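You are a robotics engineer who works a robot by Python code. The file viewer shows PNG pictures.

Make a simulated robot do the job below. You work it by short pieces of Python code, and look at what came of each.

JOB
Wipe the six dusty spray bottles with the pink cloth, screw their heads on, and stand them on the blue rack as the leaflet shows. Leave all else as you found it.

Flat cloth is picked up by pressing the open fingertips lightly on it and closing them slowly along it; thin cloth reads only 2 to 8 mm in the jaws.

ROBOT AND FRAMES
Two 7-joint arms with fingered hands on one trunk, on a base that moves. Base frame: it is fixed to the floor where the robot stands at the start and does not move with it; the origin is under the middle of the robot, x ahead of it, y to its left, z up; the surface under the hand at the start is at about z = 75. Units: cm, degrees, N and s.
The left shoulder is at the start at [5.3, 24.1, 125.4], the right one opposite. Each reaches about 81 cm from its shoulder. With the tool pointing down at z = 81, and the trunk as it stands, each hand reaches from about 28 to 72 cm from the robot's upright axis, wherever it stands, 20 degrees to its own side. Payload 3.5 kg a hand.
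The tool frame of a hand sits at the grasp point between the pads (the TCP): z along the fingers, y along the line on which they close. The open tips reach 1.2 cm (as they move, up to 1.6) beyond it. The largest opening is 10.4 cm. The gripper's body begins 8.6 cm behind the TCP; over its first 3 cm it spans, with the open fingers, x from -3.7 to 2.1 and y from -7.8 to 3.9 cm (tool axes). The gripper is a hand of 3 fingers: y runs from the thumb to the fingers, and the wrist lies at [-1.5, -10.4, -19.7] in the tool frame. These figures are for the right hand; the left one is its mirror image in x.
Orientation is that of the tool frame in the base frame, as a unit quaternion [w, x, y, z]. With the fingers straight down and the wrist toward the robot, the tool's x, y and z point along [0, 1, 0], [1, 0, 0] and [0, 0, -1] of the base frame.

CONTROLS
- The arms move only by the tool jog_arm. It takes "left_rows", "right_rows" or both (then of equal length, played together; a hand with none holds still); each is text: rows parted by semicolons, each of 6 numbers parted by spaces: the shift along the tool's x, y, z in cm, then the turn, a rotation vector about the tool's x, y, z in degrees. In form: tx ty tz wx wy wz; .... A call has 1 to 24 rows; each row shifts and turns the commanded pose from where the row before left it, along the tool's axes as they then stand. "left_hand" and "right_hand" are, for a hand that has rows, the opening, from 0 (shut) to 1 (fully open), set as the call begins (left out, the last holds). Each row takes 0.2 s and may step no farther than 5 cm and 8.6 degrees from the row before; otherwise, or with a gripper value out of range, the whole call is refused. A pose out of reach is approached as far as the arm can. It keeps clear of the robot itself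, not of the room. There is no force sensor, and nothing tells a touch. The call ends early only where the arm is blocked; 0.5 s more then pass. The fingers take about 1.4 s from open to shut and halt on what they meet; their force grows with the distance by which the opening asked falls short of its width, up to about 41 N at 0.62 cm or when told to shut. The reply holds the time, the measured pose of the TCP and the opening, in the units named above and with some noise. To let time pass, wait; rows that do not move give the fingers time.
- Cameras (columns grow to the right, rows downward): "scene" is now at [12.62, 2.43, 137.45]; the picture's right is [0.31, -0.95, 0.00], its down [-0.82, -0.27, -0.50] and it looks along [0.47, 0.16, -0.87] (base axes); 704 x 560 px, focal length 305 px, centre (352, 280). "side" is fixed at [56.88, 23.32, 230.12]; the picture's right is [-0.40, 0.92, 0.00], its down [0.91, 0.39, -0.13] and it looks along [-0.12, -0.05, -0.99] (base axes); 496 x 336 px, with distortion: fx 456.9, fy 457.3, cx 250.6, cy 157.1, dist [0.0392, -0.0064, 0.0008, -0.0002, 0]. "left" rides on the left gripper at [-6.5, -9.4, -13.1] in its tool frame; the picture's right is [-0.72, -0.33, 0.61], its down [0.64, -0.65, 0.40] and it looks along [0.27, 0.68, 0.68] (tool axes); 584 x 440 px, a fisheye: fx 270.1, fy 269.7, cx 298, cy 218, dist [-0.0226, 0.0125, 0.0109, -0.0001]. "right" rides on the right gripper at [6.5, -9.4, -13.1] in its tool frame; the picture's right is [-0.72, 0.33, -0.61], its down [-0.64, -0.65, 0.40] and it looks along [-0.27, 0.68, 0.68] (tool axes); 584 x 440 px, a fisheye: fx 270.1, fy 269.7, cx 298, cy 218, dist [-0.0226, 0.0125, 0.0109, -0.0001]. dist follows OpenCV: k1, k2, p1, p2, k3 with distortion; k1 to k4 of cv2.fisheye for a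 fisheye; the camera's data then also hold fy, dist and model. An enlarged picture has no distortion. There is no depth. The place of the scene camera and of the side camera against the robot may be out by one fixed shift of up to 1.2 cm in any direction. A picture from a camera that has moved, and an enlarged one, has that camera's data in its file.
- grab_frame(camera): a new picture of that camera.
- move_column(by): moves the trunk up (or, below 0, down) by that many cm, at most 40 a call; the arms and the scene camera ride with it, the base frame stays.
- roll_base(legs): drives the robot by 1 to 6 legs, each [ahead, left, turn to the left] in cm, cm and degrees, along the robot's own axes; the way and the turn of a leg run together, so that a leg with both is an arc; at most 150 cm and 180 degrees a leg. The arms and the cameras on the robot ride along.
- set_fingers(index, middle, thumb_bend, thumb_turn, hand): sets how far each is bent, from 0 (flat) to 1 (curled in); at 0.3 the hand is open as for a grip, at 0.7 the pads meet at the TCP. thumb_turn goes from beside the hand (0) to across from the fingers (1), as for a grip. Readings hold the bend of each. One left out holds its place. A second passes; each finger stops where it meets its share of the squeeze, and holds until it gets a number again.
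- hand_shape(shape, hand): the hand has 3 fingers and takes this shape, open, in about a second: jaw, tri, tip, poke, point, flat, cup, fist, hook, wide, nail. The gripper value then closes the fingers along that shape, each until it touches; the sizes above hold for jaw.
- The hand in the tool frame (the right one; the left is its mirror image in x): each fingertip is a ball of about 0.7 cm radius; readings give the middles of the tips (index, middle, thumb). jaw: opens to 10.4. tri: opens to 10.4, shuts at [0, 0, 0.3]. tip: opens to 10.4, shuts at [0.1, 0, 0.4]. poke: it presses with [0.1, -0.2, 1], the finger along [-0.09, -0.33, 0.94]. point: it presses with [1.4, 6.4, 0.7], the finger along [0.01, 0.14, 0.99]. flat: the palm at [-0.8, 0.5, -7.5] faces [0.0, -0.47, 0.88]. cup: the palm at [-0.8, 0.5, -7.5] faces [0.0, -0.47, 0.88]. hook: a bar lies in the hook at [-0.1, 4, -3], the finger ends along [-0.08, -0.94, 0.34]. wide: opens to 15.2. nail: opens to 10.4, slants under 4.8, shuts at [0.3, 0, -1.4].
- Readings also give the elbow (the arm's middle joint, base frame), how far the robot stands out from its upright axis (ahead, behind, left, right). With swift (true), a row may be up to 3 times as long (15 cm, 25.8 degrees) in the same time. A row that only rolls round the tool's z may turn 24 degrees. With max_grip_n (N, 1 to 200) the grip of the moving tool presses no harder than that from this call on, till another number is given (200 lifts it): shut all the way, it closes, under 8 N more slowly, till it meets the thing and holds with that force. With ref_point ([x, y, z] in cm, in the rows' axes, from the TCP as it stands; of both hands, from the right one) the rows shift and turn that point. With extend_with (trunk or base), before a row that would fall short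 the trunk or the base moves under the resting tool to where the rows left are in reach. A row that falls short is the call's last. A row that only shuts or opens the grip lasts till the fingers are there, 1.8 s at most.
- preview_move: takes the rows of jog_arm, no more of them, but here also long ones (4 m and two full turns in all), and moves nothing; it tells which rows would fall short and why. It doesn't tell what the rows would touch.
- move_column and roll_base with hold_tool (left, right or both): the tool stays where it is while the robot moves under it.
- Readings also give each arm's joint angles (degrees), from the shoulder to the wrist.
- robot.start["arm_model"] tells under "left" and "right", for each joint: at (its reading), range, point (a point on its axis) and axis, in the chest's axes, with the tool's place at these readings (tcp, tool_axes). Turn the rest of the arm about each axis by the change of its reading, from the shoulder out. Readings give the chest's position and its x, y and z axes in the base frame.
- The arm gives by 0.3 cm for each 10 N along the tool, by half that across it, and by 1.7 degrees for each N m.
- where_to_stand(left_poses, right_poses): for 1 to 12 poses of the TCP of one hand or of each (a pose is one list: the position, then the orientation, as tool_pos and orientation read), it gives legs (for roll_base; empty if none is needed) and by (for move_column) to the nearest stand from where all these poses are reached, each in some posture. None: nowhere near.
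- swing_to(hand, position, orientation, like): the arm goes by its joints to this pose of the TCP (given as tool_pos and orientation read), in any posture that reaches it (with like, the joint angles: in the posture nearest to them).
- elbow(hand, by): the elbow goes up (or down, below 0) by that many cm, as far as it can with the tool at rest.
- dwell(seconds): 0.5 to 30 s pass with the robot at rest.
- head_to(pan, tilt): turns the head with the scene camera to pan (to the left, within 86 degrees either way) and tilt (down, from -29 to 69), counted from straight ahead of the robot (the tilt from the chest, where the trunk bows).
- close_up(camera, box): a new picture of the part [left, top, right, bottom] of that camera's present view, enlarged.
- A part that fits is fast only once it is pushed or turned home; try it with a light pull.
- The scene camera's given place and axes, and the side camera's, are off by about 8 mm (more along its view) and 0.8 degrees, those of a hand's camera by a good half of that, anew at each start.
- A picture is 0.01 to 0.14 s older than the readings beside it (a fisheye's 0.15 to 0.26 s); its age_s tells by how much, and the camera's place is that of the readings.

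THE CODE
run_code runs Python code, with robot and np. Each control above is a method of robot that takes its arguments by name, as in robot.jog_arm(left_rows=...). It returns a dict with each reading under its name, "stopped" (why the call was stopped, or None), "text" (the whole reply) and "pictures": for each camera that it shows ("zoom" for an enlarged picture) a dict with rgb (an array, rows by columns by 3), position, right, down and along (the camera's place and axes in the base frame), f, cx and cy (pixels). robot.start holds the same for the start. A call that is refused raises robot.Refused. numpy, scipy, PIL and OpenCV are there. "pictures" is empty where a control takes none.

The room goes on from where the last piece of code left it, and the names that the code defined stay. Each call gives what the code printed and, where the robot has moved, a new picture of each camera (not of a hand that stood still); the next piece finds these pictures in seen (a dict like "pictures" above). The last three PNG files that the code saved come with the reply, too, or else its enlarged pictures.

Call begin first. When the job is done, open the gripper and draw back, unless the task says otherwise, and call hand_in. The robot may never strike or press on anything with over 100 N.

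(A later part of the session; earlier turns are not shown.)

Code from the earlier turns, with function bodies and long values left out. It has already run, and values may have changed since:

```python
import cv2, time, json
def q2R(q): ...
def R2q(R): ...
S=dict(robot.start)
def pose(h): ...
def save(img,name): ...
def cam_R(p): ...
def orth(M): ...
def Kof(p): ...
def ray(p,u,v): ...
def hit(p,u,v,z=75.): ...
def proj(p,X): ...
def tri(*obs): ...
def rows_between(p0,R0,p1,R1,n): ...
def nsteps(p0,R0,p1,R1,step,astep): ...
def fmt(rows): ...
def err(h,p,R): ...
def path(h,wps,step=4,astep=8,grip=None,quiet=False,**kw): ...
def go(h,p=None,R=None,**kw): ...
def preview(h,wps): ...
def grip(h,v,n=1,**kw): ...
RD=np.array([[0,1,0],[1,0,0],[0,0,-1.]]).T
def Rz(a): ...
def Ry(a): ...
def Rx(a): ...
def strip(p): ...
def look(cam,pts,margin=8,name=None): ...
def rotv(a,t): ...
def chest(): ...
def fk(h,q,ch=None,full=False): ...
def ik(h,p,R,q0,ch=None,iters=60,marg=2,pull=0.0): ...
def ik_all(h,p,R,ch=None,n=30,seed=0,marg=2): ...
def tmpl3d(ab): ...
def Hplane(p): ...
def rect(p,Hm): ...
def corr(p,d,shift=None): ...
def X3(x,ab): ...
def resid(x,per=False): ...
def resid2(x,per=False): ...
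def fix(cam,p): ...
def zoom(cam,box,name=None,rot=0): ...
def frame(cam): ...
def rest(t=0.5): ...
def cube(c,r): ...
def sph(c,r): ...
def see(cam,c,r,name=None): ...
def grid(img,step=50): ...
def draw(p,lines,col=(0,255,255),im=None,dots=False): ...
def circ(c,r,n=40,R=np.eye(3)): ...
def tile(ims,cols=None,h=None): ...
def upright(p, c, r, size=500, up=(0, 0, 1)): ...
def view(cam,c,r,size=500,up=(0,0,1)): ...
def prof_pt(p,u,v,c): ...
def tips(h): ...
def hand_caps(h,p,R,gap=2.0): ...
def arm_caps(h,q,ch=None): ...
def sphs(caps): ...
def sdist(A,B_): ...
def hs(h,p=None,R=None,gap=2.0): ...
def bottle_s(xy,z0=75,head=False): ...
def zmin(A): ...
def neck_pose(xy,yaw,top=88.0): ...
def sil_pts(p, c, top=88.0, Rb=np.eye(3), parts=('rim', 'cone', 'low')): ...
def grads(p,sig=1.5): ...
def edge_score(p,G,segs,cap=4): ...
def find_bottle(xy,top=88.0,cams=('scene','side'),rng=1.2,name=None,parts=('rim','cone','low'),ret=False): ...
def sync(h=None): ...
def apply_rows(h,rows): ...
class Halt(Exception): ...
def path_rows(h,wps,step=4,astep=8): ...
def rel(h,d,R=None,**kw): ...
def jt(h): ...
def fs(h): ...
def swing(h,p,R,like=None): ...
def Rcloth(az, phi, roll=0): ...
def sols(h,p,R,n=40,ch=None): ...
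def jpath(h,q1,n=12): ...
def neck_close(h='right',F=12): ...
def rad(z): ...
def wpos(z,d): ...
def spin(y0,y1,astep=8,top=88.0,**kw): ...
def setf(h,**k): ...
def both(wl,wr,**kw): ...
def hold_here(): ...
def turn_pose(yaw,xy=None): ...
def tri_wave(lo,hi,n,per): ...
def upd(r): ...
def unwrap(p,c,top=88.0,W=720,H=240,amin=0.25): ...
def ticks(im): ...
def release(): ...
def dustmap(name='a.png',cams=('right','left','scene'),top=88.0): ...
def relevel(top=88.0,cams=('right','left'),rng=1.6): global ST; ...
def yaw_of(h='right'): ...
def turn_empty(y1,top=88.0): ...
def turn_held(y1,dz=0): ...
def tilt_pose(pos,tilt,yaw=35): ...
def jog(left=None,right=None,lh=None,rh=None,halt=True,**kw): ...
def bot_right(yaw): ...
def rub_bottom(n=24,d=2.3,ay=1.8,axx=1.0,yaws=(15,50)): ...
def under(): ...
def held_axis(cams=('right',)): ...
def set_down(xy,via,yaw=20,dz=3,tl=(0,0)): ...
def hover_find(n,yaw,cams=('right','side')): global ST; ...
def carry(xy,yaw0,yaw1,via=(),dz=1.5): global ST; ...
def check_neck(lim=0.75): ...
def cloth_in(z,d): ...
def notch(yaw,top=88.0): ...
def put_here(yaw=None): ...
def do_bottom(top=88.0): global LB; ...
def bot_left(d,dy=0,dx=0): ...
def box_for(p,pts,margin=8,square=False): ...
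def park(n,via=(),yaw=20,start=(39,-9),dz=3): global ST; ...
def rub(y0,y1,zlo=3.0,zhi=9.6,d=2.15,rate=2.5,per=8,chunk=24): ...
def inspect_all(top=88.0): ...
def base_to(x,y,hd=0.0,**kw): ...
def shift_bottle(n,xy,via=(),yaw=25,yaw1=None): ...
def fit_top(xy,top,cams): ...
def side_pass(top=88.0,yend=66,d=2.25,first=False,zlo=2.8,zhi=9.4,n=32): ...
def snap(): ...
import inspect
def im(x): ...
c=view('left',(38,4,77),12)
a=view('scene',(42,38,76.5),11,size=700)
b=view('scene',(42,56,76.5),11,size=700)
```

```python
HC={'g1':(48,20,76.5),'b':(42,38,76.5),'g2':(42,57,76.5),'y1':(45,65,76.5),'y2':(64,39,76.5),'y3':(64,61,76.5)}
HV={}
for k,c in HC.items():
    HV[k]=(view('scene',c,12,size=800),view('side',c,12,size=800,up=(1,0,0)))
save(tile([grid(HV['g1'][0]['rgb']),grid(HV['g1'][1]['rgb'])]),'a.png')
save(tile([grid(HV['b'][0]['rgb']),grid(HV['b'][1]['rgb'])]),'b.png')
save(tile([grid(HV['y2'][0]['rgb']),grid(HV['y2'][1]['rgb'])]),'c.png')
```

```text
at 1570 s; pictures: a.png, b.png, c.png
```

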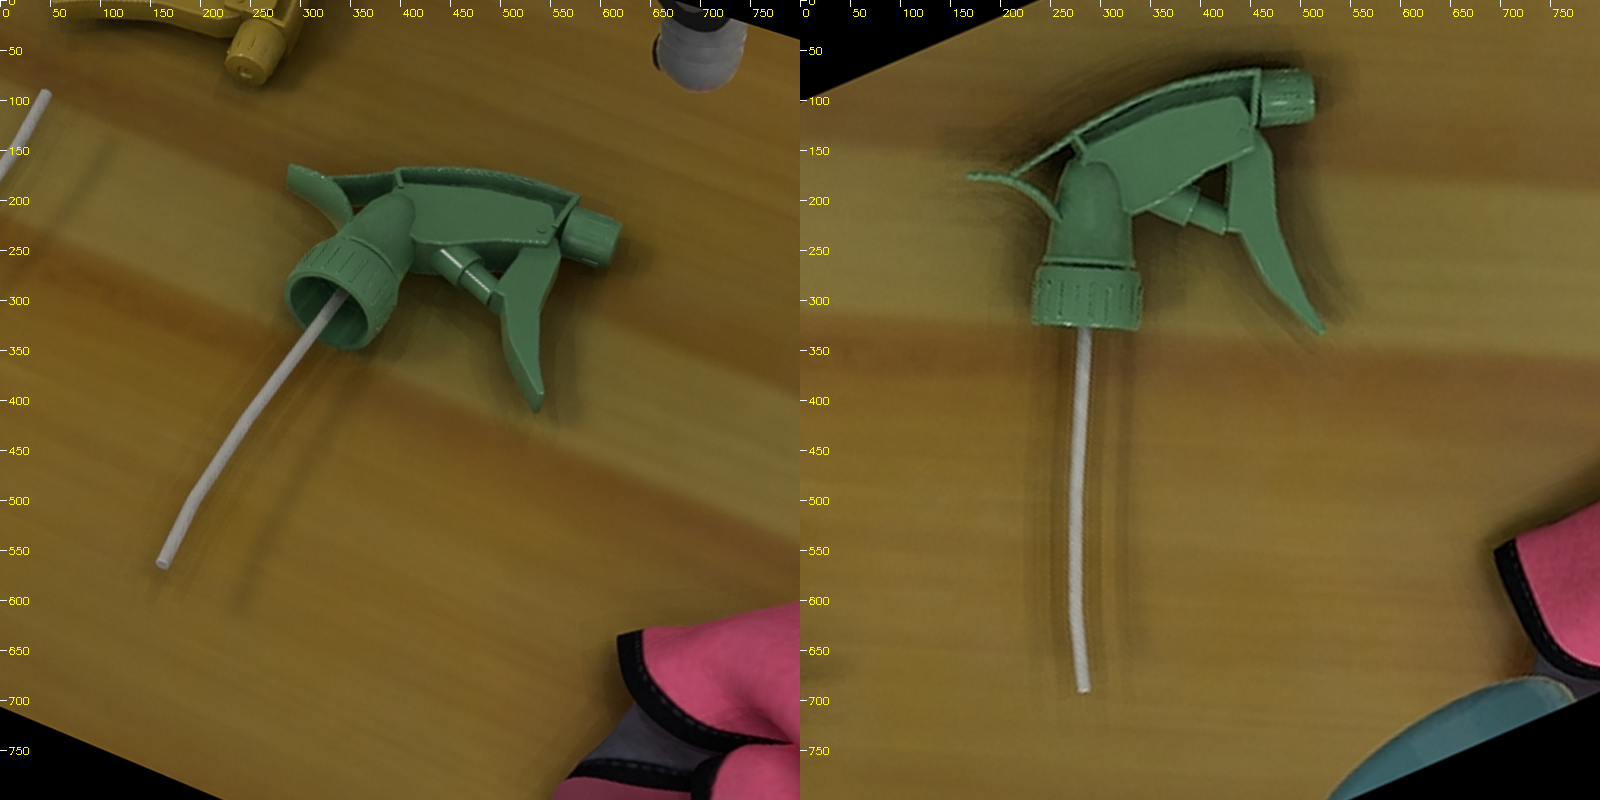

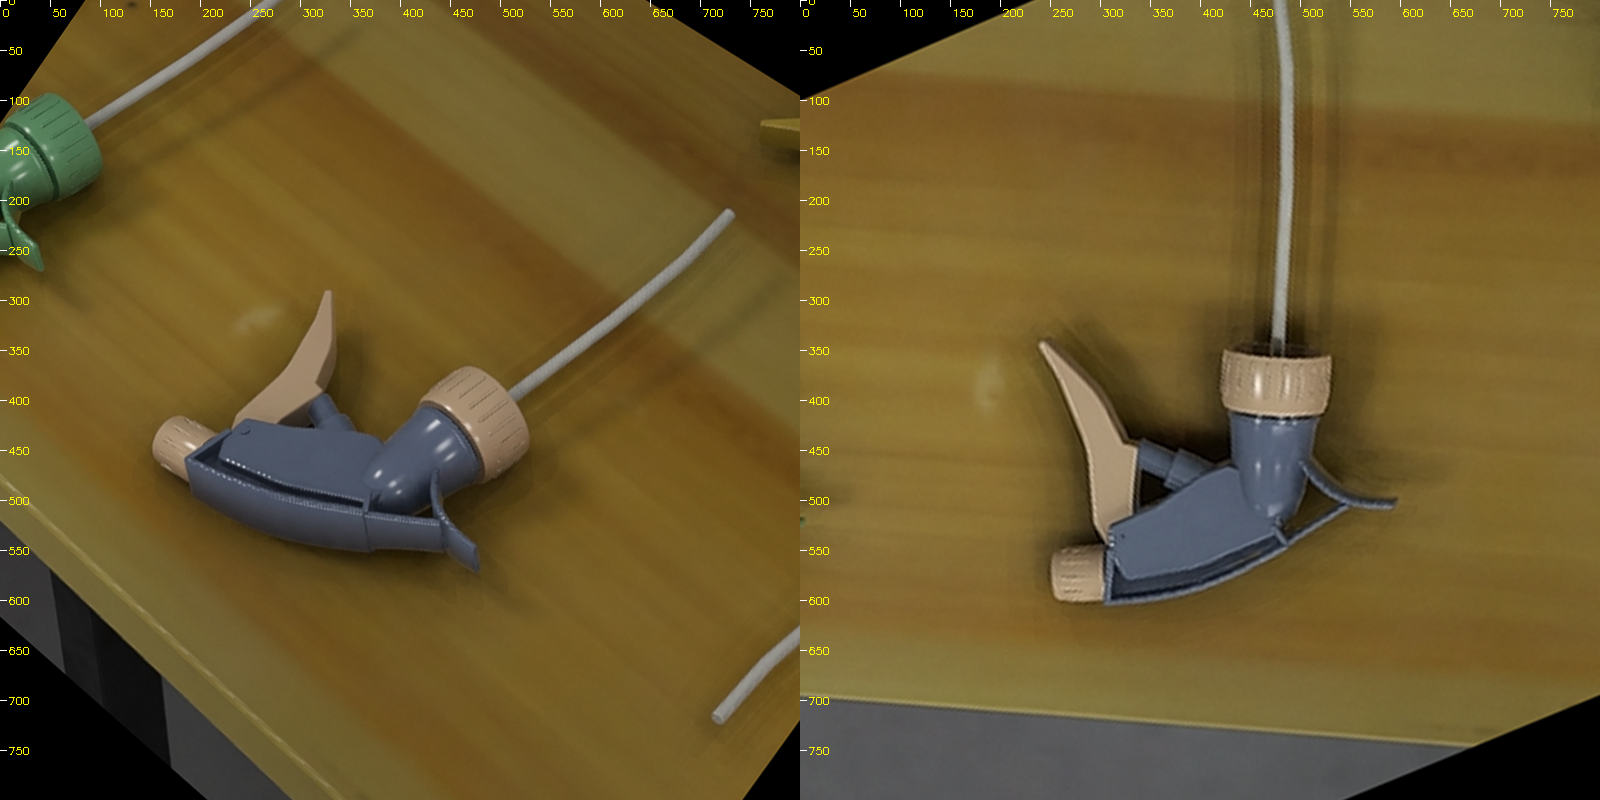

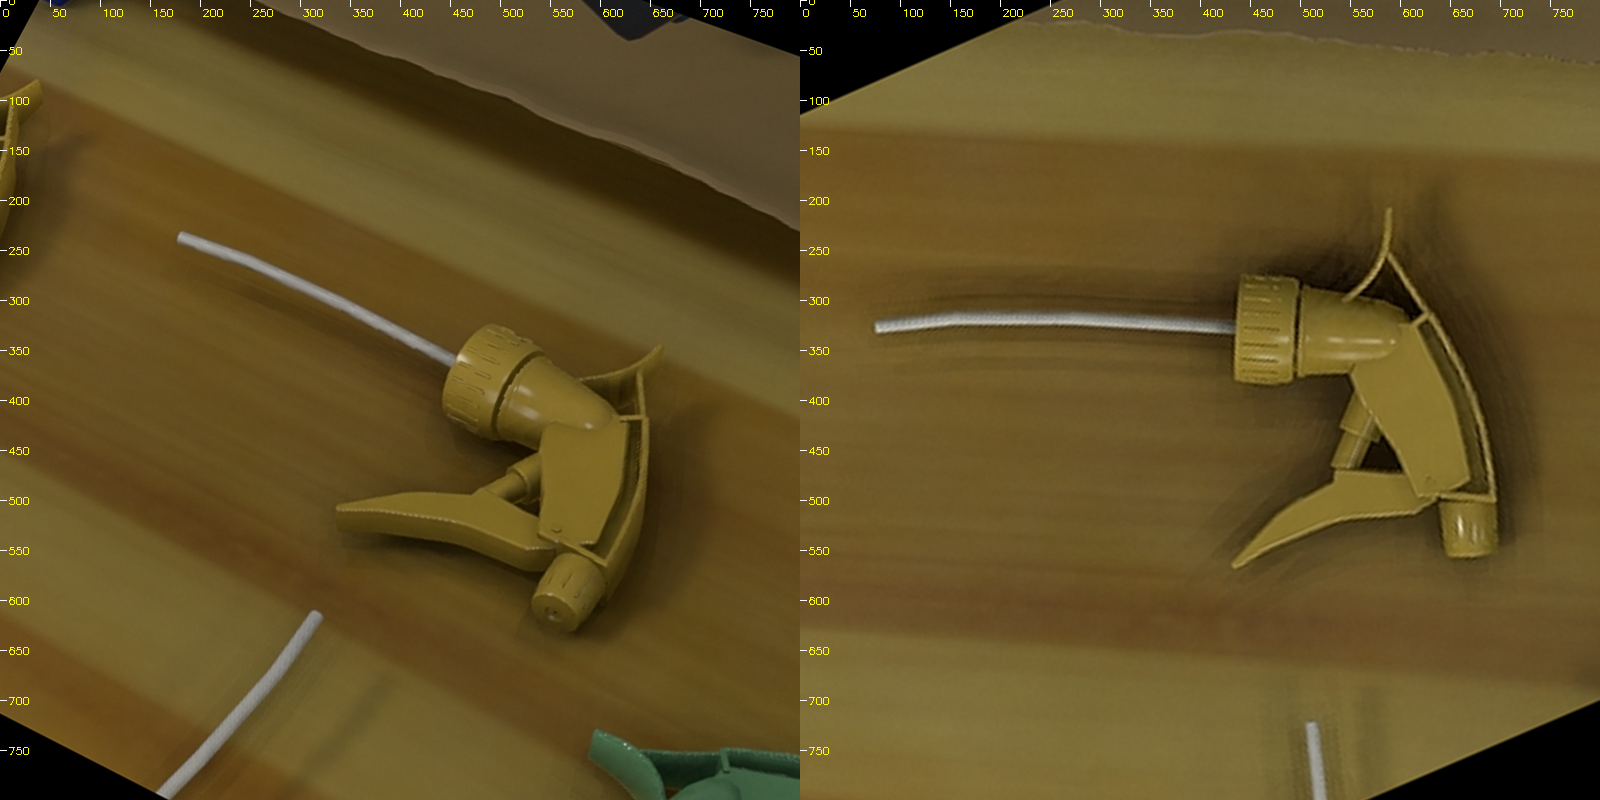

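```python
np.set_printoptions(precision=2,suppress=True)
s,d=HV['g1']
K={'tip':((162,564),(283,690)),'col':((328,312),(285,326)),'trig':((538,407),(522,332)),'noz':((612,244),(514,96)),'tail':((290,176),(167,177)),'mid':((250,413),(277,505))}
P1={}
for k,(a,b) in K.items():
    r=tri((s,)+a,(d,)+b); print(k,r); P1[k]=r[0] if isinstance(r,tuple) else r
s,d=HV['y2']
K={'tip':((180,237),(76,328)),'trig':((337,513),(434,566)),'noz':((553,613),(670,556)),'tail':((661,354),(589,208))}
P2={}
for k,(a,b) in K.items():
    r=tri((s,)+a,(d,)+b); print(k,r); P2[k]=r[0] if isinstance(r,tuple) else r
print(S.keys())
print(S['text'] if 'text' in S else '')
```

```text
tip (array([39.35, 23.5 , 77.12]), [0.02, 0.02])
col (array([50.23, 23.44, 76.52]), [0.0, 0.0])
trig (array([50.01, 16.31, 75.77]), [0.01, 0.01])
noz (array([57.08, 16.63, 75.82]), [0.08, 0.08])
tail (array([54.7 , 26.93, 76.76]), [0.03, 0.03])
mid (array([44.97, 23.59, 77.49]), [0.11, 0.11])
tip (array([66.2 , 48.7 , 77.19]), [0.03, 0.03])
trig (array([59.03, 37.99, 76.25]), [0.01, 0.01])
noz (array([59.34, 30.92, 75.7 ]), [0.04, 0.04])
tail (array([69.7 , 33.27, 76.88]), [0.02, 0.02])
dict_keys(['stopped', 'text', 'time', 'left_tool_pos', 'left_orientation', 'left_finger_gap', 'left_shape', 'left_bend', 'left_fingertips', 'left_joint angles', 'left_elbow', 'right_tool_pos', 'right_orientation', 'right_finger_gap', 'right_shape', 'right_bend', 'right_fingertips', 'right_joint angles', 'right_elbow', 'trunk travel left (down, up)', 'robot x, y, heading', 'stands out', 'chest position', 'chest axes', 'head pan, tilt', 'pictures', 'arm_model', "right joints allow a turn about the tool's z of", "left joints allow a turn about the tool's z of", 'stopped in row 4 (left hand)', 'stopped in row 3 (left hand)', 'right hand out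 of reach, approached as far as the arm can'])
time: 0.0
left_tool_pos: [29.34, 36.88, 92.02]
left_orientation: [-0.001, 0.707, 0.707, 0.0]
left_finger_gap: 10.34
left_shape: jaw
left_bend: [0.3, 0.3, 0.3, 0.97]
left_fingertips: [[-0.58, 5.82, 0.28], [1.06, 5.84, 0.44], [-0.02, -5.97, 0.22]]
left_joint angles: [-33.5, 33.6, 29.4, 142.7, 38.6, -72.1, 11.7]
left_elbow: [-7.94, 42.12, 104.95]
right_tool_pos: [53.04, 5.62, 101.87]
right_orientation: [0.0, 0.707, 0.707, 0.0]
right_finger_gap: 10.38
right_shape: jaw
right_bend: [0.3, 0.3, 0.3, 0.97]
right_fingertips: [[0.53, 5.86, 0.19], [-1.11, 5.9, 0.37], [-0.03, -5.91, 0.2]]
right_joint angles: [89.3, 3.3, -89.9, 83.9, 47.5, -83.7, 83.1]
right_elbow: [35.46, -22.75, 122.48]
trunk travel left (down, up): [-35.0, 40.4]
robot x, y, heading: [0.18, 0.06, 0.0]
stands out: [60.8, 24.0, 49.1, 30.0]
chest position: [3.29, -0.08, 125.65]
chest axes: [[0.9959, 0.0, -0.0909], [0.0, 1.0, 0.0], [0.0909, 0.0, 0.9959]]
head pan, tilt: [18.1, 60.0]
at 1570 s; pictures: none, as the robot has not moved
```

```python
am=robot.start['arm_model']
for h in ('left','right'):
    print(h,[ (j['range']) for j in (am[h]['joints'] if isinstance(am[h],dict) and 'joints' in am[h] else am[h])] if True else '')
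print(chest())
r=sols('right',np.array([44,-10,79.]),Rcloth(50,20,90)); print(Rcloth(50,20,90)); print(r)
print(Rcloth(0,0,-90))
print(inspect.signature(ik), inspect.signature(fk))
print(ik('right',np.array([44,-10,79.]),Rcloth(50,20,90),jt('right'),chest()))
```

```text
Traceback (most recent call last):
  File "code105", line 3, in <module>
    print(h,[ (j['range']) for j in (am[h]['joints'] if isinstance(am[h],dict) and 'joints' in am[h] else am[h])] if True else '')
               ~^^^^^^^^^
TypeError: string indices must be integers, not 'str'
at 1570 s; pictures: none, as the robot has not moved
```

```python
print(am['left'])
print(chest())
r=sols('right',np.array([44,-10,79.]),Rcloth(50,20,90)); print(Rcloth(50,20,90)); print(r)
print(Rcloth(0,0,-90))
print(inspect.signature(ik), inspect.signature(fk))
print(ik('right',np.array([44,-10,79.]),Rcloth(50,20,90),jt('right'),chest()))
print(fk('right',jt('right'),chest()))
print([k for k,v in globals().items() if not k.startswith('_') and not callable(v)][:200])
```

```text
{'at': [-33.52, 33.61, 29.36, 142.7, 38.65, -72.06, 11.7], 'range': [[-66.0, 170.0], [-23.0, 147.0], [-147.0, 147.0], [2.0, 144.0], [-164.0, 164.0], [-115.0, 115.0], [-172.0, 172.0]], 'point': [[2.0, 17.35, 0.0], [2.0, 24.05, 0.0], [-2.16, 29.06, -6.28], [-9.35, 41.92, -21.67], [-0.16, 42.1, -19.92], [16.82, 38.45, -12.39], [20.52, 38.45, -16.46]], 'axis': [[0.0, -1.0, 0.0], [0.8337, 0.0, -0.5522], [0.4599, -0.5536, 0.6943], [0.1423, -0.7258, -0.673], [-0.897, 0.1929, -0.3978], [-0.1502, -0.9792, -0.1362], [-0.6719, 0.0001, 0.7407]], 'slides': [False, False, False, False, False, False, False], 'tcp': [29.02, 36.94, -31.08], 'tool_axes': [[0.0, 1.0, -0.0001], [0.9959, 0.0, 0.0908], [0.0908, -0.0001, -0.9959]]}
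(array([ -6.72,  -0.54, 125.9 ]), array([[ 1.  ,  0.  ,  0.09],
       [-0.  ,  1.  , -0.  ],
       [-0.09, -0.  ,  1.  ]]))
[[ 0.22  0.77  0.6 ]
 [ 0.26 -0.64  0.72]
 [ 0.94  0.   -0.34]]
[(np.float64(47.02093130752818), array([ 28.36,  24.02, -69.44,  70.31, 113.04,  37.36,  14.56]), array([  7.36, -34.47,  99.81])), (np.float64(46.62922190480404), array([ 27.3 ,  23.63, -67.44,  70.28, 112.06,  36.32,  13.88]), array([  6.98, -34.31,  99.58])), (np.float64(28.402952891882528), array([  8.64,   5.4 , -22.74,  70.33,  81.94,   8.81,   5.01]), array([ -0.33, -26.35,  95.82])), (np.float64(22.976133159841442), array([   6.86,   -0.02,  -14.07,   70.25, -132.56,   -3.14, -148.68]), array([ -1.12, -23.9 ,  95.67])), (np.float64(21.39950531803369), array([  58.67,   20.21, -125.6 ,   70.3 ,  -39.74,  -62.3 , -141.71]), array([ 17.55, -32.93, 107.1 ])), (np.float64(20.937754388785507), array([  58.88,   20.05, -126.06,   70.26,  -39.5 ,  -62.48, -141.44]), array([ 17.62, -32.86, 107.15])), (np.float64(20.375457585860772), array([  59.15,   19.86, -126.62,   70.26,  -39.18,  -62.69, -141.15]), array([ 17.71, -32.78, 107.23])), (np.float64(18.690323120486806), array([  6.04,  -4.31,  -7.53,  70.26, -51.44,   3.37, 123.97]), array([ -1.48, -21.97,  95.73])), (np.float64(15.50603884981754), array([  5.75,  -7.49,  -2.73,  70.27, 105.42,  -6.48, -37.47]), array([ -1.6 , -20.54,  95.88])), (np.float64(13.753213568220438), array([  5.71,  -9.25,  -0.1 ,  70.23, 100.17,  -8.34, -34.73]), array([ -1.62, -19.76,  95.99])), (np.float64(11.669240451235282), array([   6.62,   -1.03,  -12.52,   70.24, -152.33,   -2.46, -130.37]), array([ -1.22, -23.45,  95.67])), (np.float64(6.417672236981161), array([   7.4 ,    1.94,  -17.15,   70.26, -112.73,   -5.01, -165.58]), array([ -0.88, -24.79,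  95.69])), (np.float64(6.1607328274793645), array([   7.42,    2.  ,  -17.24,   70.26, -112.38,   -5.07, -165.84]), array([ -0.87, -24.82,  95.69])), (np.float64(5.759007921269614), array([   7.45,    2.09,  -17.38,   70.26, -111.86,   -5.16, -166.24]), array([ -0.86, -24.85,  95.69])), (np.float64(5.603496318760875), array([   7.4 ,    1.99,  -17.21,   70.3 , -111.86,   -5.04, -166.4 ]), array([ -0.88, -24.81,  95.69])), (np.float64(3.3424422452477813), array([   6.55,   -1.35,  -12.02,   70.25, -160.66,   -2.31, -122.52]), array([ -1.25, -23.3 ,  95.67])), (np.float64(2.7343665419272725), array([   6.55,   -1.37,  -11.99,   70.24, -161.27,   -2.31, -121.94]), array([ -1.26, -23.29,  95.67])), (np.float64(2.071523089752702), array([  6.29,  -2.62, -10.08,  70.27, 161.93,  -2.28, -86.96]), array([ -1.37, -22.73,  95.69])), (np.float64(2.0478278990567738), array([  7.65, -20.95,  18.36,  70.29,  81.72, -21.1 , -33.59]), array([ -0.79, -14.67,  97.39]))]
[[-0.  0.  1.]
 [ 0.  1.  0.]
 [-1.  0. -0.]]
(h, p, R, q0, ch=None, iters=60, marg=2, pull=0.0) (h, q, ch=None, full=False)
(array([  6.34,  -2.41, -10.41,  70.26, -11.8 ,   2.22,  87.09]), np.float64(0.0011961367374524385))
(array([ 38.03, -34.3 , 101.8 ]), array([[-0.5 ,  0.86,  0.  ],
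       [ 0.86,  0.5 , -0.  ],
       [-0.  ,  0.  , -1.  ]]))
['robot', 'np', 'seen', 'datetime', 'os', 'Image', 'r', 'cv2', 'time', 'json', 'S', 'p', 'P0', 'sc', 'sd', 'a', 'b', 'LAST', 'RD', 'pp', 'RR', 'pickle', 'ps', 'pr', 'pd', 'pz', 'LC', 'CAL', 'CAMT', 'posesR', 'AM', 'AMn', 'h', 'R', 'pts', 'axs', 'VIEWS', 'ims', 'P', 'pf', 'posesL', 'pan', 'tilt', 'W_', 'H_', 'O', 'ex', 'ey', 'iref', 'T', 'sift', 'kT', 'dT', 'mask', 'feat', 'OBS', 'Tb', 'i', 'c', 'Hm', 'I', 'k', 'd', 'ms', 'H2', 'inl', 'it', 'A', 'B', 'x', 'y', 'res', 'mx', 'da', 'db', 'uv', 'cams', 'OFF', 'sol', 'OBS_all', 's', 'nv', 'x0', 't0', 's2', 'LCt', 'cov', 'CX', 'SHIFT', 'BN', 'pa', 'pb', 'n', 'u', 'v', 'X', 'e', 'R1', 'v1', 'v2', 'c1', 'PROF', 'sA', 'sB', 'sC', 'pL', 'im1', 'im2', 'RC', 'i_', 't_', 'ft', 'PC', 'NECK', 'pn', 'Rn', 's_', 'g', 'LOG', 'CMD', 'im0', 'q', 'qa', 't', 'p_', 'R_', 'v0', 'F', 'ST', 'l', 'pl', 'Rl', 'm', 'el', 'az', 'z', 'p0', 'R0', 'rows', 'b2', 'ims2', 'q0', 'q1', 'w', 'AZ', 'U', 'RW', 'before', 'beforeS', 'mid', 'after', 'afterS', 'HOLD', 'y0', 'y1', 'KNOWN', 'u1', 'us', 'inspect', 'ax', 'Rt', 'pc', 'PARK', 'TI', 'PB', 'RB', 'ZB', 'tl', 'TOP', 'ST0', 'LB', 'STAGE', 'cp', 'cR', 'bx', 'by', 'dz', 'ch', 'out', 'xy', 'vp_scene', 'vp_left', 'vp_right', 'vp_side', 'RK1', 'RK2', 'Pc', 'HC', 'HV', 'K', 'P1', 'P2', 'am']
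at 1570 s; pictures: none, as the robot has not moved
```

```python
def Rth(s,t):
    t=np.radians(t); z=np.array([0,np.cos(t),-np.sin(t)]); y=np.array([s,0,0.]); return np.column_stack([np.cross(y,z),y,z])
def Rlying(adeg):
    a=np.array([np.cos(np.radians(adeg)),np.sin(np.radians(adeg)),0]); yh=np.array([0,0,-1.]); return np.column_stack([np.cross(yh,a),yh,a])
def chest_at(bx,by,dz=0):
    return (np.array([bx+3.1,by,125.8+dz]),chest()[1])
HL={'g1':((50.2,23.4),-2.8),'b':((43.5,35.6),178),'g2':((43.5,54),178),'y1':((47,68),-3),'y2':((66.2,37.9),-92),'y3':((67,60),-92)}
t0=time.time()
def best(h,p,R,ch,n=10):
    r=sols(h,np.array(p,float),R,n=n,ch=ch)
    return r[0] if r else (None,None,None)
for k in ('g1','b','y2'):
    xy,ad=HL[k]
    for base in ((-5,10),):
        for s in (1,-1):
            o=[]
            for t in (0,25,45):
                m,q,e=best('left',(*xy,76.6),Rlying(ad)@Rth(s,t),chest_at(*base))
                o.append((t,None if m is None else (int(m),q.astype(int).tolist())))
            print(k,base,s,o)
print(time.time()-t0)
```

```text
g1 (-5, 10) 1 [(0, None), (25, None), (45, None)]
g1 (-5, 10) -1 [(0, None), (25, None), (45, None)]
b (-5, 10) 1 [(0, (5, [27, -17, 10, 67, 122, 85, -91])), (25, (3, [10, -19, 7, 84, 121, 64, -78])), (45, (22, [9, 14, -35, 85, -41, -75, 149]))]
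b (-5, 10) -1 [(0, (41, [44, 29, -43, 49, 87, -73, -95])), (25, (58, [22, 35, -26, 75, 79, -55, -103])), (45, (43, [6, 26, -7, 82, 77, -48, -128]))]
y2 (-5, 10) 1 [(0, None), (25, None), (45, None)]
y2 (-5, 10) -1 [(0, None), (25, None), (45, None)]
10.898426532745361
at 1570 s; pictures: none, as the robot has not moved
```

```python
t0=time.time()
for k,bases in (('g1',((3,0,0),(3,15,0),(3,15,-8))),('y2',((3,15,0),(3,15,-8),(3,30,-8)))):
    xy,ad=HL[k]
    for base in bases:
        for s in (1,-1):
            o=[]
            for t in (0,25):
                m,q,e=best('left',(*xy,76.6),Rlying(ad)@Rth(s,t),chest_at(*base),n=8)
                o.append((t,None if m is None else (int(m),q.astype(int).tolist())))
            print(k,base,s,o)
print(time.time()-t0)
```

```text
g1 (3, 0, 0) 1 [(0, (10, [81, -8, 136, 56, -83, -73, -152])), (25, None)]
g1 (3, 0, 0) -1 [(0, (6, [47, 19, -70, 70, -157, 103, -44])), (25, (9, [57, -13, 25, 11, 114, 92, -84]))]
g1 (3, 15, 0) 1 [(0, (6, [33, -11, 9, 59, -157, 90, 83])), (25, None)]
g1 (3, 15, 0) -1 [(0, (14, [55, -6, -82, 43, -148, 100, -36])), (25, None)]
g1 (3, 15, -8) 1 [(0, (25, [35, 9, -23, 76, -125, 89, 111])), (25, (4, [81, -13, 142, 28, 76, 85, 78]))]
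g1 (3, 15, -8) -1 [(0, (6, [69, 0, -93, 64, -127, 108, -26])), (25, None)]
y2 (3, 15, 0) 1 [(0, None), (25, None)]
y2 (3, 15, 0) -1 [(0, (30, [72, 20, -116, 44, -121, 21, -121])), (25, (18, [67, 9, -108, 37, -145, 45, -120]))]
y2 (3, 15, -8) 1 [(0, None), (25, None)]
y2 (3, 15, -8) -1 [(0, (18, [55, 27, -57, 64, -145, 51, -145])), (25, (26, [83, 17, -119, 60, -137, 54, -113]))]
y2 (3, 30, -8) 1 [(0, None), (25, None)]
y2 (3, 30, -8) -1 [(0, (32, [79, 9, -109, 55, -129, 43, -109])), (25, (13, [71, -6, -94, 34, -150, 63, -125]))]
6.285594463348389
at 1570 s; pictures: none, as the robot has not moved
```

```python
t0=time.time()
def Rup(az,s,t):
    # head upright, tool z azimuth az -> y_h azimuth az ; x_h azimuth az-90
    return Rz(az-90)@Rth(s,t)
for s in (1,-1):
  for t in (0,25):
    o=[]
    for az in (30,0,-30,-60,-90,-120):
        m,q,e=best('left',(46,-8,90),Rup(az,s,t),chest_at(3,-5,0),n=8)
        o.append((az,None if m is None else (int(m),q.astype(int).tolist())))
    print(s,t); [print('   ',x) for x in o]
print(time.time()-t0)
```

```text
1 0
    (30, (5, [-11, -17, -35, 84, 52, 30, -164]))
    (0, (6, [-1, 9, -45, 99, 78, 9, -165]))
    (-30, (2, [-3, -20, 6, 94, -108, 74, -6]))
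    (-60, (7, [19, -15, 14, 71, -110, 104, -8]))
    (-90, None)
    (-120, None)
1 25
    (30, (2, [91, -20, -144, 101, -161, 94, -106]))
    (0, (2, [-14, -21, -18, 112, 22, -41, -126]))
    (-30, (2, [0, -20, 0, 106, -133, 79, 30]))
    (-60, (5, [20, -17, 7, 84, -127, 107, 18]))
    (-90, (2, [85, 2, -145, 46, 19, 81, -28]))
    (-120, None)
-1 0
    (30, None)
    (0, (2, [27, -20, -82, 45, -60, -110, -158]))
    (-30, (11, [41, 3, -108, 80, -48, -103, -157]))
    (-60, (25, [54, 18, -120, 92, -56, -80, -146]))
    (-90, (46, [37, 31, -83, 84, -117, -27, -109]))
    (-120, (7, [71, 13, -139, 56, -118, -63, -70]))
-1 25
    (30, None)
    (0, (2, [13, -21, -58, 69, -73, -100, 165]))
    (-30, (2, [57, 2, -114, 97, -13, -110, -169]))
    (-60, (4, [71, 16, -127, 109, -23, -82, -167]))
    (-90, (19, [15, 24, -44, 103, -144, 23, -117]))
    (-120, (10, [85, 21, -136, 80, -119, -33, -88]))
7.414733171463013
at 1570 s; pictures: none, as the robot has not moved
```

```python
from scipy.spatial.transform import Rotation as Rot
def _rot(w,th):
    th=np.atleast_1d(th); return Rot.from_rotvec(th[:,None]*w[None,:]).as_matrix()
def _sp1(w,p,q):
    p=p-(p@w)[...,None]*w if p.ndim>1 else p-(p@w)*w
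    q=q-(q@w)[...,None]*w if q.ndim>1 else q-(q@w)*w
    return np.arctan2(np.cross(p,q)@w,(p*q).sum(-1))
def _dec3(w1,w2,w3,Rm):
    q=Rm@w3; p=w3; c=w1@w2; cr=np.cross(w1,w2)
    al=(c*(w2@p)-q@w1)/(c*c-1); be=(c*(q@w1)-(w2@p))/(c*c-1)
    g2=(1-al**2-be**2-2*al*be*c)/(cr@cr); g=np.sqrt(np.maximum(g2,0)); out=[]
    for sg in (1,-1):
        z=al[:,None]*w1+be[:,None]*w2+(sg*g)[:,None]*cr
        t2=_sp1(w2,np.broadcast_to(p,z.shape),z); t1=_sp1(w1,z,q)
        R3=np.transpose(_rot(w1,t1)@_rot(w2,t2),(0,2,1))@Rm
        v=np.cross(w3,w2); t3=_sp1(w3,np.broadcast_to(v,z.shape),R3@v)
        out.append(np.stack([t1,t2,t3],1))
    return out
ARM={}
for h in ('left','right'):
    m=am[h]; ax=np.array(m['axis'],float); ax/=np.linalg.norm(ax,axis=1)[:,None]
    Ta=np.array(m['tool_axes'],float).T; U_,_,V_=np.linalg.svd(Ta); Ta=U_@V_
    ARM[h]=dict(at=np.array(m['at']),rng=np.array(m['range']),pt=np.array(m['point'],float),ax=ax,tcp=np.array(m['tcp']),T=Ta)
def aik(h,p,R,ch=None,n=72):
    A_=ARM[h]; cp,cR=ch if ch is not None else chest()
    pc=cR.T@(np.array(p,float)-cp); Rc=cR.T@R
    ps=A_['pt'][1]; pw0=A_['pt'][5]; wt=A_['T'].T@(pw0-A_['tcp']); pw=pc+Rc@wt
    d=np.linalg.norm(pw-ps); q4=np.arange(0,150,0.5); R4=_rot(A_['ax'][3],np.radians(q4-A_['at'][3]))
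    dd=np.linalg.norm(R4@(pw0-A_['pt'][3])+A_['pt'][3]-ps,axis=1); i0=np.argmax(dd)
    if d>dd[i0] or d<dd[-1]: return np.zeros((0,7)),np.zeros(0),np.zeros((0,3))
    j4=np.interp(-d,-dd[i0:],q4[i0:]); R4=_rot(A_['ax'][3],np.radians(j4-A_['at'][3]))[0]
    v0=R4@(pw0-A_['pt'][3])+A_['pt'][3]-ps; u=(pw-ps)/d; v0/=np.linalg.norm(v0)
    cr=np.cross(v0,u); Rm=Rot.from_rotvec(cr/np.linalg.norm(cr)*np.arctan2(np.linalg.norm(cr),v0@u)).as_matrix()
    R123=_rot(u,np.linspace(-np.pi,np.pi,n,endpoint=False))@Rm
    el=(R123@(A_['pt'][3]-ps)+ps)@cR.T+cp
    R567=np.transpose(R123@R4,(0,2,1))@(Rc@A_['T'].T)
    Q=[];E=[]
    for a in _dec3(*A_['ax'][:3],R123):
        for b in _dec3(*A_['ax'][4:],R567):
            q=np.degrees(np.hstack([a,np.zeros((n,1)),b]))+A_['at']; q[:,3]=j4
            q=(q+180)%360-180; Q.append(q);E.append(el)
    Q=np.vstack(Q);E=np.vstack(E); M=np.minimum(Q-A_['rng'][:,0],A_['rng'][:,1]-Q).min(1)
    ok=M>0; o=np.argsort(-M[ok]); return Q[ok][o],M[ok][o],E[ok][o]
Q,M,E=aik('left',*pose('left')); print(len(Q),Q[:3],M[:3]); print(fk('left',Q[0],chest()),pose('left'))
def bestb(h,p,R,ch=None):
    Q,M,E=aik(h,p,R,ch); o={}
    for sg in (-1,1):
        i=np.where(np.sign(Q[:,5])==sg)[0]
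        o[sg]=(int(M[i[0]]),Q[i[0]].astype(int).tolist()) if len(i) else None
    return o
t0=time.time()
for s in (1,-1):
  for t in (0,25):
    print(s,t)
    for az in (60,30,0,-30,-60,-90,-120):
        print('   ',az,bestb('left',(46,-3,90),Rup(az,s,t),chest_at(0,-10,0)))
print(time.time()-t0)
```

```text
53 [[ 89.51  30.74 -85.61  87.68 109.25 -62.49 -43.07]
 [ 93.39  30.83 -91.33  87.68 113.46 -59.15 -44.56]
 [ 85.67  30.32 -79.94  87.68 105.25 -65.92 -41.88]] [52.51 50.54 49.08]
(array([ 38.1 ,   4.24, 103.96]), array([[ 1.  , -0.07,  0.  ],
       [-0.07, -1.  , -0.  ],
       [ 0.  , -0.  , -1.  ]])) (array([ 38.1 ,   4.24, 103.97]), array([[ 1.  , -0.07,  0.  ],
       [-0.07, -1.  , -0.  ],
       [ 0.  , -0.  , -1.  ]]))
1 0
    60 {-1: (20, [27, -1, -75, 74, -68, -94, 8]), 1: (7, [41, 0, -95, 74, 133, 107, -163])}
    30 {-1: (44, [26, 21, -80, 97, -68, -69, 10]), 1: (18, [56, 16, -118, 97, 135, 95, -153])}
    0 {-1: (40, [13, 34, -58, 103, -95, -22, 32]), 1: (40, [-4, 18, -30, 103, -29, 5, -49])}
    -30 {-1: (33, [61, 43, -113, 91, -124, -42, 90]), 1: (52, [32, 44, -71, 91, 8, 30, -57])}
    -60 {-1: (16, [39, 31, -57, 61, 147, -73, 155]), 1: (45, [56, 35, -93, 61, -1, 69, -40])}
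    -90 {-1: None, 1: None}
    -120 {-1: None, 1: None}
1 25
    60 {-1: (24, [22, 1, -62, 93, -53, -88, 3]), 1: (10, [42, 7, -85, 93, 148, 104, -159])}
    30 {-1: (31, [12, 17, -54, 112, -40, -57, -13]), 1: (24, [-2, 3, -36, 112, 139, 43, 145])}
    0 {-1: (27, [-5, 5, -17, 116, 34, -39, -106]), 1: (22, [73, 38, -121, 116, 141, 49, -142])}
    -30 {-1: (37, [16, 34, -34, 103, 89, -39, -134]), 1: (40, [57, 50, -93, 103, -5, 8, -15])}
    -60 {-1: (13, [27, 16, -16, 77, 91, -89, -158]), 1: (59, [61, 40, -87, 77, -29, 54, 0])}
    -90 {-1: (10, [70, 15, -97, 30, 151, -98, 161]), 1: (18, [77, 12, -128, 30, 0, 96, -26])}
    -120 {-1: None, 1: None}
-1 0
    60 {-1: None, 1: None}
    30 {-1: None, 1: None}
    0 {-1: (6, [26, 0, -77, 70, -63, -108, -165]), 1: (18, [16, -3, -61, 70, 99, 96, 11])}
    -30 {-1: (16, [42, 21, -104, 91, -52, -96, -155]), 1: (41, [16, 19, -69, 91, 104, 73, 12])}
    -60 {-1: (40, [-1, 20, -32, 95, -123, -15, -131]), 1: (48, [37, 38, -92, 95, 103, 56, 36])}
    -90 {-1: (44, [52, 41, -102, 80, -117, -42, -94]), 1: (63, [35, 41, -76, 80, 35, 32, 100])}
    -120 {-1: (37, [34, 15, -25, 43, 122, -77, -22]), 1: (41, [58, 25, -105, 43, 20, 68, 130])}
-1 25
    60 {-1: None, 1: None}
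    30 {-1: None, 1: None}
    0 {-1: (14, [10, -6, -50, 88, -70, -92, 157]), 1: (18, [13, -4, -53, 88, 112, 96, -21])}
    -30 {-1: (30, [0, 7, -41, 108, -58, -59, 140]), 1: (35, [8, 15, -53, 108, 126, 69, -31])}
    -60 {-1: (31, [-7, 8, -18, 112, 2, -28, 75]), 1: (21, [41, 43, -87, 112, 142, 52, -11])}
    -90 {-1: (44, [7, 23, -20, 99, 71, -36, 22]), 1: (44, [57, 49, -98, 99, 105, 14, 29])}
    -120 {-1: (51, [33, 28, -38, 72, 110, -57, -11]), 1: (40, [68, 38, -104, 72, 1, 38, 131])}
0.1465435028076172
at 1570 s; pictures: none, as the robot has not moved
```

```python
for k,(xy,ad) in HL.items():
    for s in (1,-1):
        for t in (0,25):
            res=[]
            for bx in (-8,2):
                for by in (-10,0,10,20,35,50):
                    for dz in (0,-12):
                        Q,M,E=aik('left',(*xy,76.6),Rlying(ad)@Rth(s,t),chest_at(bx,by,dz),n=36)
                        if len(M): res.append((int(M[0]),(bx,by,dz),Q[0].astype(int).tolist()))
            res.sort(reverse=True)
            print(k,s,t,res[:1],[r[:2] for r in res[1:5]])
```

```text
g1 1 0 [(56, (2, 10, -12), [71, 37, -86, 79, 107, -55, -63])] [(53, (2, 0, -12)), (50, (2, 10, 0)), (50, (2, 0, 0)), (47, (2, 20, -12))]
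g1 1 25 [(34, (2, 10, -12), [78, 17, -102, 37, -42, 80, 104])] [(26, (2, 0, -12)), (24, (2, 20, -12))]
g1 -1 0 [(33, (2, -10, 0), [71, 31, -112, 71, -126, 81, -33])] [(29, (-8, -10, -12)), (28, (2, 0, 0)), (27, (-8, 0, -12)), (23, (2, 10, 0))]
g1 -1 25 [(18, (2, -10, -12), [92, 22, -128, 61, 88, -94, 118])] [(17, (2, -10, 0)), (16, (2, 0, -12)), (13, (2, 10, -12))]
b 1 0 [(41, (-8, -10, 0), [63, 37, -94, 53, 45, -73, 123])] [(35, (-8, 0, 0)), (33, (2, -10, 0)), (32, (-8, 10, 0)), (31, (-8, -10, -12))]
b 1 25 [(46, (-8, -10, 0), [18, 29, -18, 74, -11, -68, 116])] [(45, (2, -10, 0)), (37, (-8, 0, 0)), (36, (2, 0, 0)), (33, (-8, -10, -12))]
b -1 0 [(64, (2, 10, 0), [51, 49, -80, 74, -68, 50, 91])] [(63, (2, 20, 0)), (56, (2, 0, 0)), (56, (-8, 20, -12)), (52, (-8, 10, -12))]
b -1 25 [(65, (-8, 10, 0), [44, 44, -66, 67, -70, 38, 70])] [(65, (-8, 0, -12)), (63, (2, 0, 0)), (62, (2, -10, -12)), (59, (-8, 20, 0))]
g2 1 0 [(53, (2, -10, 0), [52, 59, -85, 55, 45, -55, 111])] [(44, (2, -10, -12)), (43, (2, 0, 0)), (41, (-8, 10, 0)), (40, (-8, -10, -12))]
g2 1 25 [(65, (2, -10, 0), [1, 46, -2, 69, 6, -46, 106])] [(58, (-8, -10, -12)), (57, (-8, 0, 0)), (54, (2, 0, 0)), (51, (2, -10, -12))]
g2 -1 0 [(64, (2, 35, 0), [50, 43, -78, 79, -78, 48, 103])] [(58, (2, 20, 0)), (55, (-8, 35, -12)), (51, (2, 20, -12)), (48, (2, 50, 0))]
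g2 -1 25 [(64, (-8, 20, -12), [63, 63, -80, 79, -56, 44, 70])] [(63, (-8, 35, 0)), (61, (2, 20, 0)), (61, (2, 10, 0)), (58, (2, 10, -12))]
y1 1 0 [(60, (2, 50, 0), [53, 37, -78, 68, -74, 52, 98])] [(55, (2, 50, -12)), (50, (2, 35, 0)), (48, (2, 35, -12)), (48, (-8, 50, -12))]
y1 1 25 [(37, (2, 50, -12), [77, 30, -97, 55, -48, 77, 108])] [(25, (2, 35, -12))]
y1 -1 0 [(52, (2, 0, -12), [72, 67, -92, 58, 53, -62, 96])] [(51, (2, 10, 0)), (41, (-8, 10, -12)), (40, (2, 20, 0)), (40, (2, 10, -12))]
y1 -1 25 [(33, (2, 20, 0), [65, 30, -104, 36, -117, 81, -80])] [(30, (2, 10, -12)), (26, (2, 35, 0)), (23, (2, 20, -12)), (17, (2, 50, 0))]
y2 1 0 [] []
y2 1 25 [] []
y2 -1 0 [(60, (2, 10, -12), [68, 37, -77, 65, 51, -46, 36])] [(53, (2, 0, -12)), (50, (2, 20, -12)), (34, (2, 20, 0)), (33, (2, 10, 0))]
y2 -1 25 [(60, (2, 0, -12), [67, 38, -77, 64, 30, -54, 33])] [(51, (2, 10, -12)), (50, (2, -10, -12)), (37, (2, 20, -12)), (31, (2, 10, 0))]
y3 1 0 [] []
y3 1 25 [] []
y3 -1 0 [(56, (2, 35, -12), [74, 33, -87, 63, 53, -43, 42])] [(46, (2, 20, -12)), (37, (2, 50, -12)), (28, (2, 35, 0))]
y3 -1 25 [(57, (2, 20, -12), [68, 38, -78, 59, 33, -51, 30])] [(46, (2, 35, -12)), (41, (2, 10, -12)), (21, (2, 50, -12)), (18, (2, 35, 0))]
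at 1570 s; pictures: none, as the robot has not moved
```

```python
for W,base in (((52,-7),(2,1,0)),((52,-7),(2,1,-8)),((50,-4),(2,1,-4))):
    ch=chest_at(*base); print('W',W,base)
    for t in (0,20):
        print(' left up t',t)
        for az in (-40,-60,-80,-100,-120): print('    ',az,bestb('left',(*W,89.5),Rup(az,-1,t),ch),bestb('left',(*W,101),Rup(az,-1,t),ch)[1])
    print(' left down',[(y,[None if v is None else v[0] for v in bestb('left',(*W,92),Rz(y)@RD,ch).values()]) for y in range(90,-211,-20)])
    print(' right side')
    for az in (20,40,60): print('    ',az,bestb('right',(*W,79),Rcloth(az,20,90),ch))
```

```text
W (52, -7) (2, 1, 0)
 left up t 0
     -40 {-1: (20, [49, -2, -110, 65, -42, -85, -150]), 1: (22, [36, 0, -89, 65, 117, 74, 20])} (29, [45, 6, -88, 92, 130, 84, 1])
     -60 {-1: (29, [56, 7, -117, 73, -50, -70, -141]), 1: (34, [39, 11, -90, 73, 110, 54, 28])} (38, [33, 16, -70, 99, 125, 47, -5])
     -80 {-1: (40, [46, 17, -92, 69, -91, -35, -124]), 1: (40, [46, 17, -92, 69, 88, 35, 55])} (42, [51, 26, -85, 96, 121, 31, 20])
     -100 {-1: (36, [57, 13, -107, 52, -124, -41, -78]), 1: (37, [51, 14, -91, 52, 36, 36, 109])} (49, [61, 26, -91, 82, 58, 19, 92])
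     -120 {-1: None, 1: None} (36, [74, 16, -110, 58, 31, 46, 133])
 left up t 20
     -40 {-1: (17, [15, -5, -54, 81, -63, -56, 153]), 1: (26, [36, 3, -81, 81, 136, 75, -10])} (24, [34, 2, -68, 101, 139, 81, -34])
     -60 {-1: (29, [19, 7, -54, 88, -44, -36, 142]), 1: (28, [19, 7, -54, 88, 135, 36, -37])} (9, [25, 8, -54, 108, 154, 54, -56])
     -80 {-1: (39, [28, 16, -58, 86, -13, -16, 122]), 1: (27, [62, 20, -107, 86, 136, 36, 13])} (7, [100, 12, -136, 105, 156, 53, 32])
     -100 {-1: (44, [60, 21, -98, 72, -119, -11, -100]), 1: (44, [54, 21, -87, 72, 26, 7, 106])} (47, [45, 24, -58, 93, -116, 23, -119])
     -120 {-1: (31, [49, 8, -59, 45, 128, -46, -21]), 1: (34, [64, 11, -99, 45, 0, 39, 137])} (31, [83, 20, -110, 72, 14, 27, 140])
 left down [(90, [None, None]), (70, [None, None]), (50, [0, 0]), (30, [10, 10]), (10, [18, 18]), (-10, [25, 24]), (-30, [30, 29]), (-50, [33, 31]), (-70, [32, 18]), (-90, [28, 28]), (-110, [18, 18]), (-130, [None, None]), (-150, [None, None]), (-170, [None, None]), (-190, [None, None]), (-210, [None, None])]
 right side
     20 {-1: (21, [52, 4, -122, 67, -12, -93, -147]), 1: (32, [29, 9, -80, 67, 131, 79, 10])}
     40 {-1: (22, [55, 16, -124, 76, -30, -78, -148]), 1: (44, [24, 21, -72, 76, 119, 55, 7])}
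     60 {-1: (32, [5, 11, -26, 75, -130, -3, -139]), 1: (53, [33, 30, -82, 75, 110, 37, 22])}
W (52, -7) (2, 1, -8)
 left up t 0
     -40 {-1: (16, [65, 0, -118, 85, -26, -98, -153]), 1: (27, [43, 4, -91, 85, 128, 82, 7])} (28, [46, 5, -80, 104, 134, 86, -12])
     -60 {-1: (24, [71, 10, -122, 92, -37, -78, -147]), 1: (40, [43, 17, -86, 92, 123, 56, 10])} (22, [34, 14, -62, 111, 141, 51, -26])
     -80 {-1: (35, [21, 12, -45, 89, -8, -2, 118]), 1: (47, [50, 24, -88, 89, 111, 32, 31])} (24, [82, 26, -111, 108, 139, 48, 29])
     -100 {-1: (45, [63, 23, -99, 75, -118, -27, -87]), 1: (46, [56, 23, -89, 75, 45, 22, 101])} (48, [66, 31, -86, 95, 81, 8, 73])
     -120 {-1: (30, [46, 7, -46, 48, 132, -55, -14]), 1: (35, [68, 12, -106, 48, 25, 50, 135])} (35, [85, 21, -111, 73, 37, 38, 134])
 left up t 20
     -40 {-1: (23, [29, 1, -67, 96, -45, -75, 148]), 1: (25, [33, 2, -70, 96, 137, 78, -28])} (20, [36, -2, -62, 109, 142, 88, -48])
     -60 {-1: (34, [27, 11, -59, 103, -29, -51, 134]), 1: (14, [24, 9, -55, 103, 149, 49, -50])} (2, [17, -9, -36, 116, 161, 60, -88])
     -80 {-1: (43, [37, 21, -62, 100, -4, -30, 122]), 1: (12, [87, 17, -126, 100, 151, 48, 22])} (1, [23, -4, -27, 114, -162, 58, -111])
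     -100 {-1: (50, [59, 27, -82, 88, 49, -5, 86]), 1: (49, [51, 26, -72, 88, -111, 11, -118])} (41, [50, 23, -52, 101, -122, 35, -108])
     -120 {-1: (39, [53, 16, -61, 66, 119, -40, 0]), 1: (34, [80, 18, -112, 66, 19, 30, 133])} (28, [97, 23, -116, 81, 22, 24, 143])
 left down [(90, [None, None]), (70, [None, None]), (50, [3, 3]), (30, [11, 11]), (10, [19, 19]), (-10, [26, 26]), (-30, [31, 31]), (-50, [34, 31]), (-70, [34, 14]), (-90, [30, 30]), (-110, [22, 22]), (-130, [None, None]), (-150, [None, None]), (-170, [None, None]), (-190, [None, None]), (-210, [None, None])]
 right side
     20 {-1: (15, [0, -7, -29, 89, -79, -49, 155]), 1: (35, [21, 13, -64, 89, 125, 79, -10])}
     40 {-1: (29, [0, 6, -29, 97, -57, -32, 141]), 1: (39, [8, 17, -45, 97, 124, 45, -24])}
     60 {-1: (42, [5, 19, -31, 96, -21, -15, 117]), 1: (33, [35, 38, -78, 96, 130, 39, 0])}
W (50, -4) (2, 1, -4)
 left up t 0
     -40 {-1: (18, [57, 4, -116, 85, -36, -96, -153]), 1: (32, [38, 9, -91, 85, 121, 81, 12])} (34, [36, 11, -77, 107, 125, 80, -12])
     -60 {-1: (24, [61, 15, -119, 91, -48, -75, -147]), 1: (44, [41, 21, -90, 91, 116, 57, 19])} (30, [29, 21, -64, 113, 133, 48, -17])
     -80 {-1: (41, [23, 21, -56, 87, -111, -11, -130]), 1: (50, [44, 27, -87, 87, 96, 32, 42])} (34, [72, 32, -107, 109, 129, 45, 28])
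     -100 {-1: (42, [60, 25, -104, 73, -119, -34, -87]), 1: (49, [50, 26, -88, 73, 38, 27, 104])} (47, [69, 35, -97, 96, 77, 19, 78])
     -120 {-1: (31, [40, 8, -40, 47, 128, -61, -18]), 1: (38, [61, 15, -101, 47, 18, 54, 133])} (38, [78, 27, -107, 75, 29, 39, 133])
 left up t 20
     -40 {-1: (24, [16, 3, -59, 98, -54, -65, 147]), 1: (31, [26, 8, -70, 98, 131, 74, -25])} (25, [28, 3, -62, 114, 138, 83, -46])
     -60 {-1: (36, [17, 13, -53, 104, -35, -42, 133]), 1: (20, [23, 17, -61, 104, 143, 47, -37])} (3, [25, 12, -52, 120, 160, 62, -60])
     -80 {-1: (43, [29, 25, -60, 100, -9, -24, 123]), 1: (21, [74, 26, -119, 100, 142, 45, 16])} (6, [10, -12, -15, 117, -157, 58, -132])
     -100 {-1: (53, [48, 30, -76, 88, 94, -5, 33]), 1: (54, [56, 31, -87, 88, 73, 2, 61])} (38, [42, 28, -50, 105, -119, 32, -115])
     -120 {-1: (42, [45, 19, -55, 67, 117, -44, -6]), 1: (38, [73, 22, -108, 67, 12, 31, 131])} (31, [90, 29, -112, 85, 15, 23, 140])
 left down [(90, [None, None]), (70, [3, 3]), (50, [10, 10]), (30, [17, 17]), (10, [24, 24]), (-10, [32, 29]), (-30, [37, 34]), (-50, [40, 36]), (-70, [41, 17]), (-90, [37, 34]), (-110, [31, 31]), (-130, [20, 20]), (-150, [None, None]), (-170, [None, None]), (-190, [None, None]), (-210, [None, None])]
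 right side
     20 {-1: (13, [52, 5, -116, 78, -16, -101, -155]), 1: (31, [22, 8, -71, 78, 124, 81, -1])}
     40 {-1: (19, [60, 14, -127, 88, -24, -87, -152]), 1: (41, [19, 20, -67, 88, 122, 58, -5])}
     60 {-1: (35, [2, 13, -32, 89, -46, -11, 136]), 1: (45, [14, 26, -54, 89, 118, 26, -9])}
at 1570 s; pictures: none, as the robot has not moved
```

```python
def chest_at(bx,by,dz=0,hd=0):
    return (np.array([bx,by,125.8+dz])+Rz(hd)@np.array([3.1,0,0]),Rz(hd)@np.array([[0.9959,0,0.0909],[0,1,0],[-0.0909,0,0.9959]]))
# head frame from g1
o=P1['col'].copy(); o[2]=76.56
def Rrest(adeg): return Rlying(adeg)@Rx(2.7)@Rz(4.0)
Rg=Rrest(-2.6); print(Rg)
for k,v in P1.items(): print(k,Rg.T@(v-o))
sdv=HV['g1'][1]
def toH(u,v,yh=0):
    o_,d_=ray(sdv,u,v) if isinstance(ray(sdv,u,v),tuple) else (np.array(sdv['position']),ray(sdv,u,v))
    t=((o+Rg[:,1]*yh-o_)@Rg[:,1])/(d_@Rg[:,1]); return Rg.T@(o_+t*d_-o)
outl={'top':[(212,173),(272,135),(330,102),(390,79),(457,67),(460,72)],'noz':[(460,70),(511,71),(516,119),(462,125)],
'trig':[(462,130),(473,165),(478,215),(494,265),(524,331),(518,333),(470,283),(442,232),(428,230),(428,165)],
'tail':[(167,176),(205,176),(238,192),(260,217)],'pan':[(448,152),(380,185),(328,211),(333,259)],'stem':[(244,260),(252,200),(268,165)],
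'pist':[(357,207),(385,226),(394,219),(426,233)],'tube':[(285,326),(280,420),(277,505),(276,600),(283,691)]}
OUT={k:np.array([toH(*p_) for p_ in v]) for k,v in outl.items()}
for k,v in OUT.items(): print(k,v[:,[0,2]].round(2).tolist())
print([toH(*p_)[[0,2]].round(2).tolist() for p_ in [(232,324),(338,328),(232,285),(342,290),(238,265),(338,269)]])
```

```text
[[-0.04  0.05  1.  ]
 [-1.    0.07 -0.05]
 [-0.07 -1.    0.05]]
tip [  0.36  -1.1  -10.83]
col [ 0.    0.04 -0.  ]
trig [7.17 0.29 0.07]
noz [6.56 0.62 7.11]
tail [-3.68  0.26  4.32]
mid [ 0.01 -1.18 -5.21]
top [[-2.38, 4.49], [-0.64, 5.7], [1.04, 6.75], [2.81, 7.52], [4.8, 7.96], [4.9, 7.82]]
noz [[4.89, 7.87], [6.43, 7.91], [6.65, 6.48], [5.03, 6.24]]
trig [[5.04, 6.09], [5.42, 5.05], [5.64, 3.56], [6.2, 2.08], [7.2, 0.13], [7.02, 0.06], [5.5, 1.51], [4.58, 3.01], [4.16, 3.05], [4.07, 5.0]]
tail [[-3.72, 4.35], [-2.59, 4.39], [-1.58, 3.96], [-0.9, 3.24]]
pan [[4.65, 5.41], [2.66, 4.34], [1.13, 3.5], [1.35, 2.07]]
stem [[-1.32, 1.93], [-1.16, 3.73], [-0.72, 4.8]]
pist [[2.0, 3.65], [2.86, 3.12], [3.12, 3.34], [4.1, 2.96]]
tube [[-0.0, 0.0], [-0.03, -2.83], [-0.0, -5.4], [0.09, -8.29], [0.43, -11.05]]
[[-1.59, -0.0], [1.59, 0.0], [-1.64, 1.17], [1.66, 1.15], [-1.49, 1.77], [1.51, 1.77]]
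at 1570 s; pictures: none, as the robot has not moved
```

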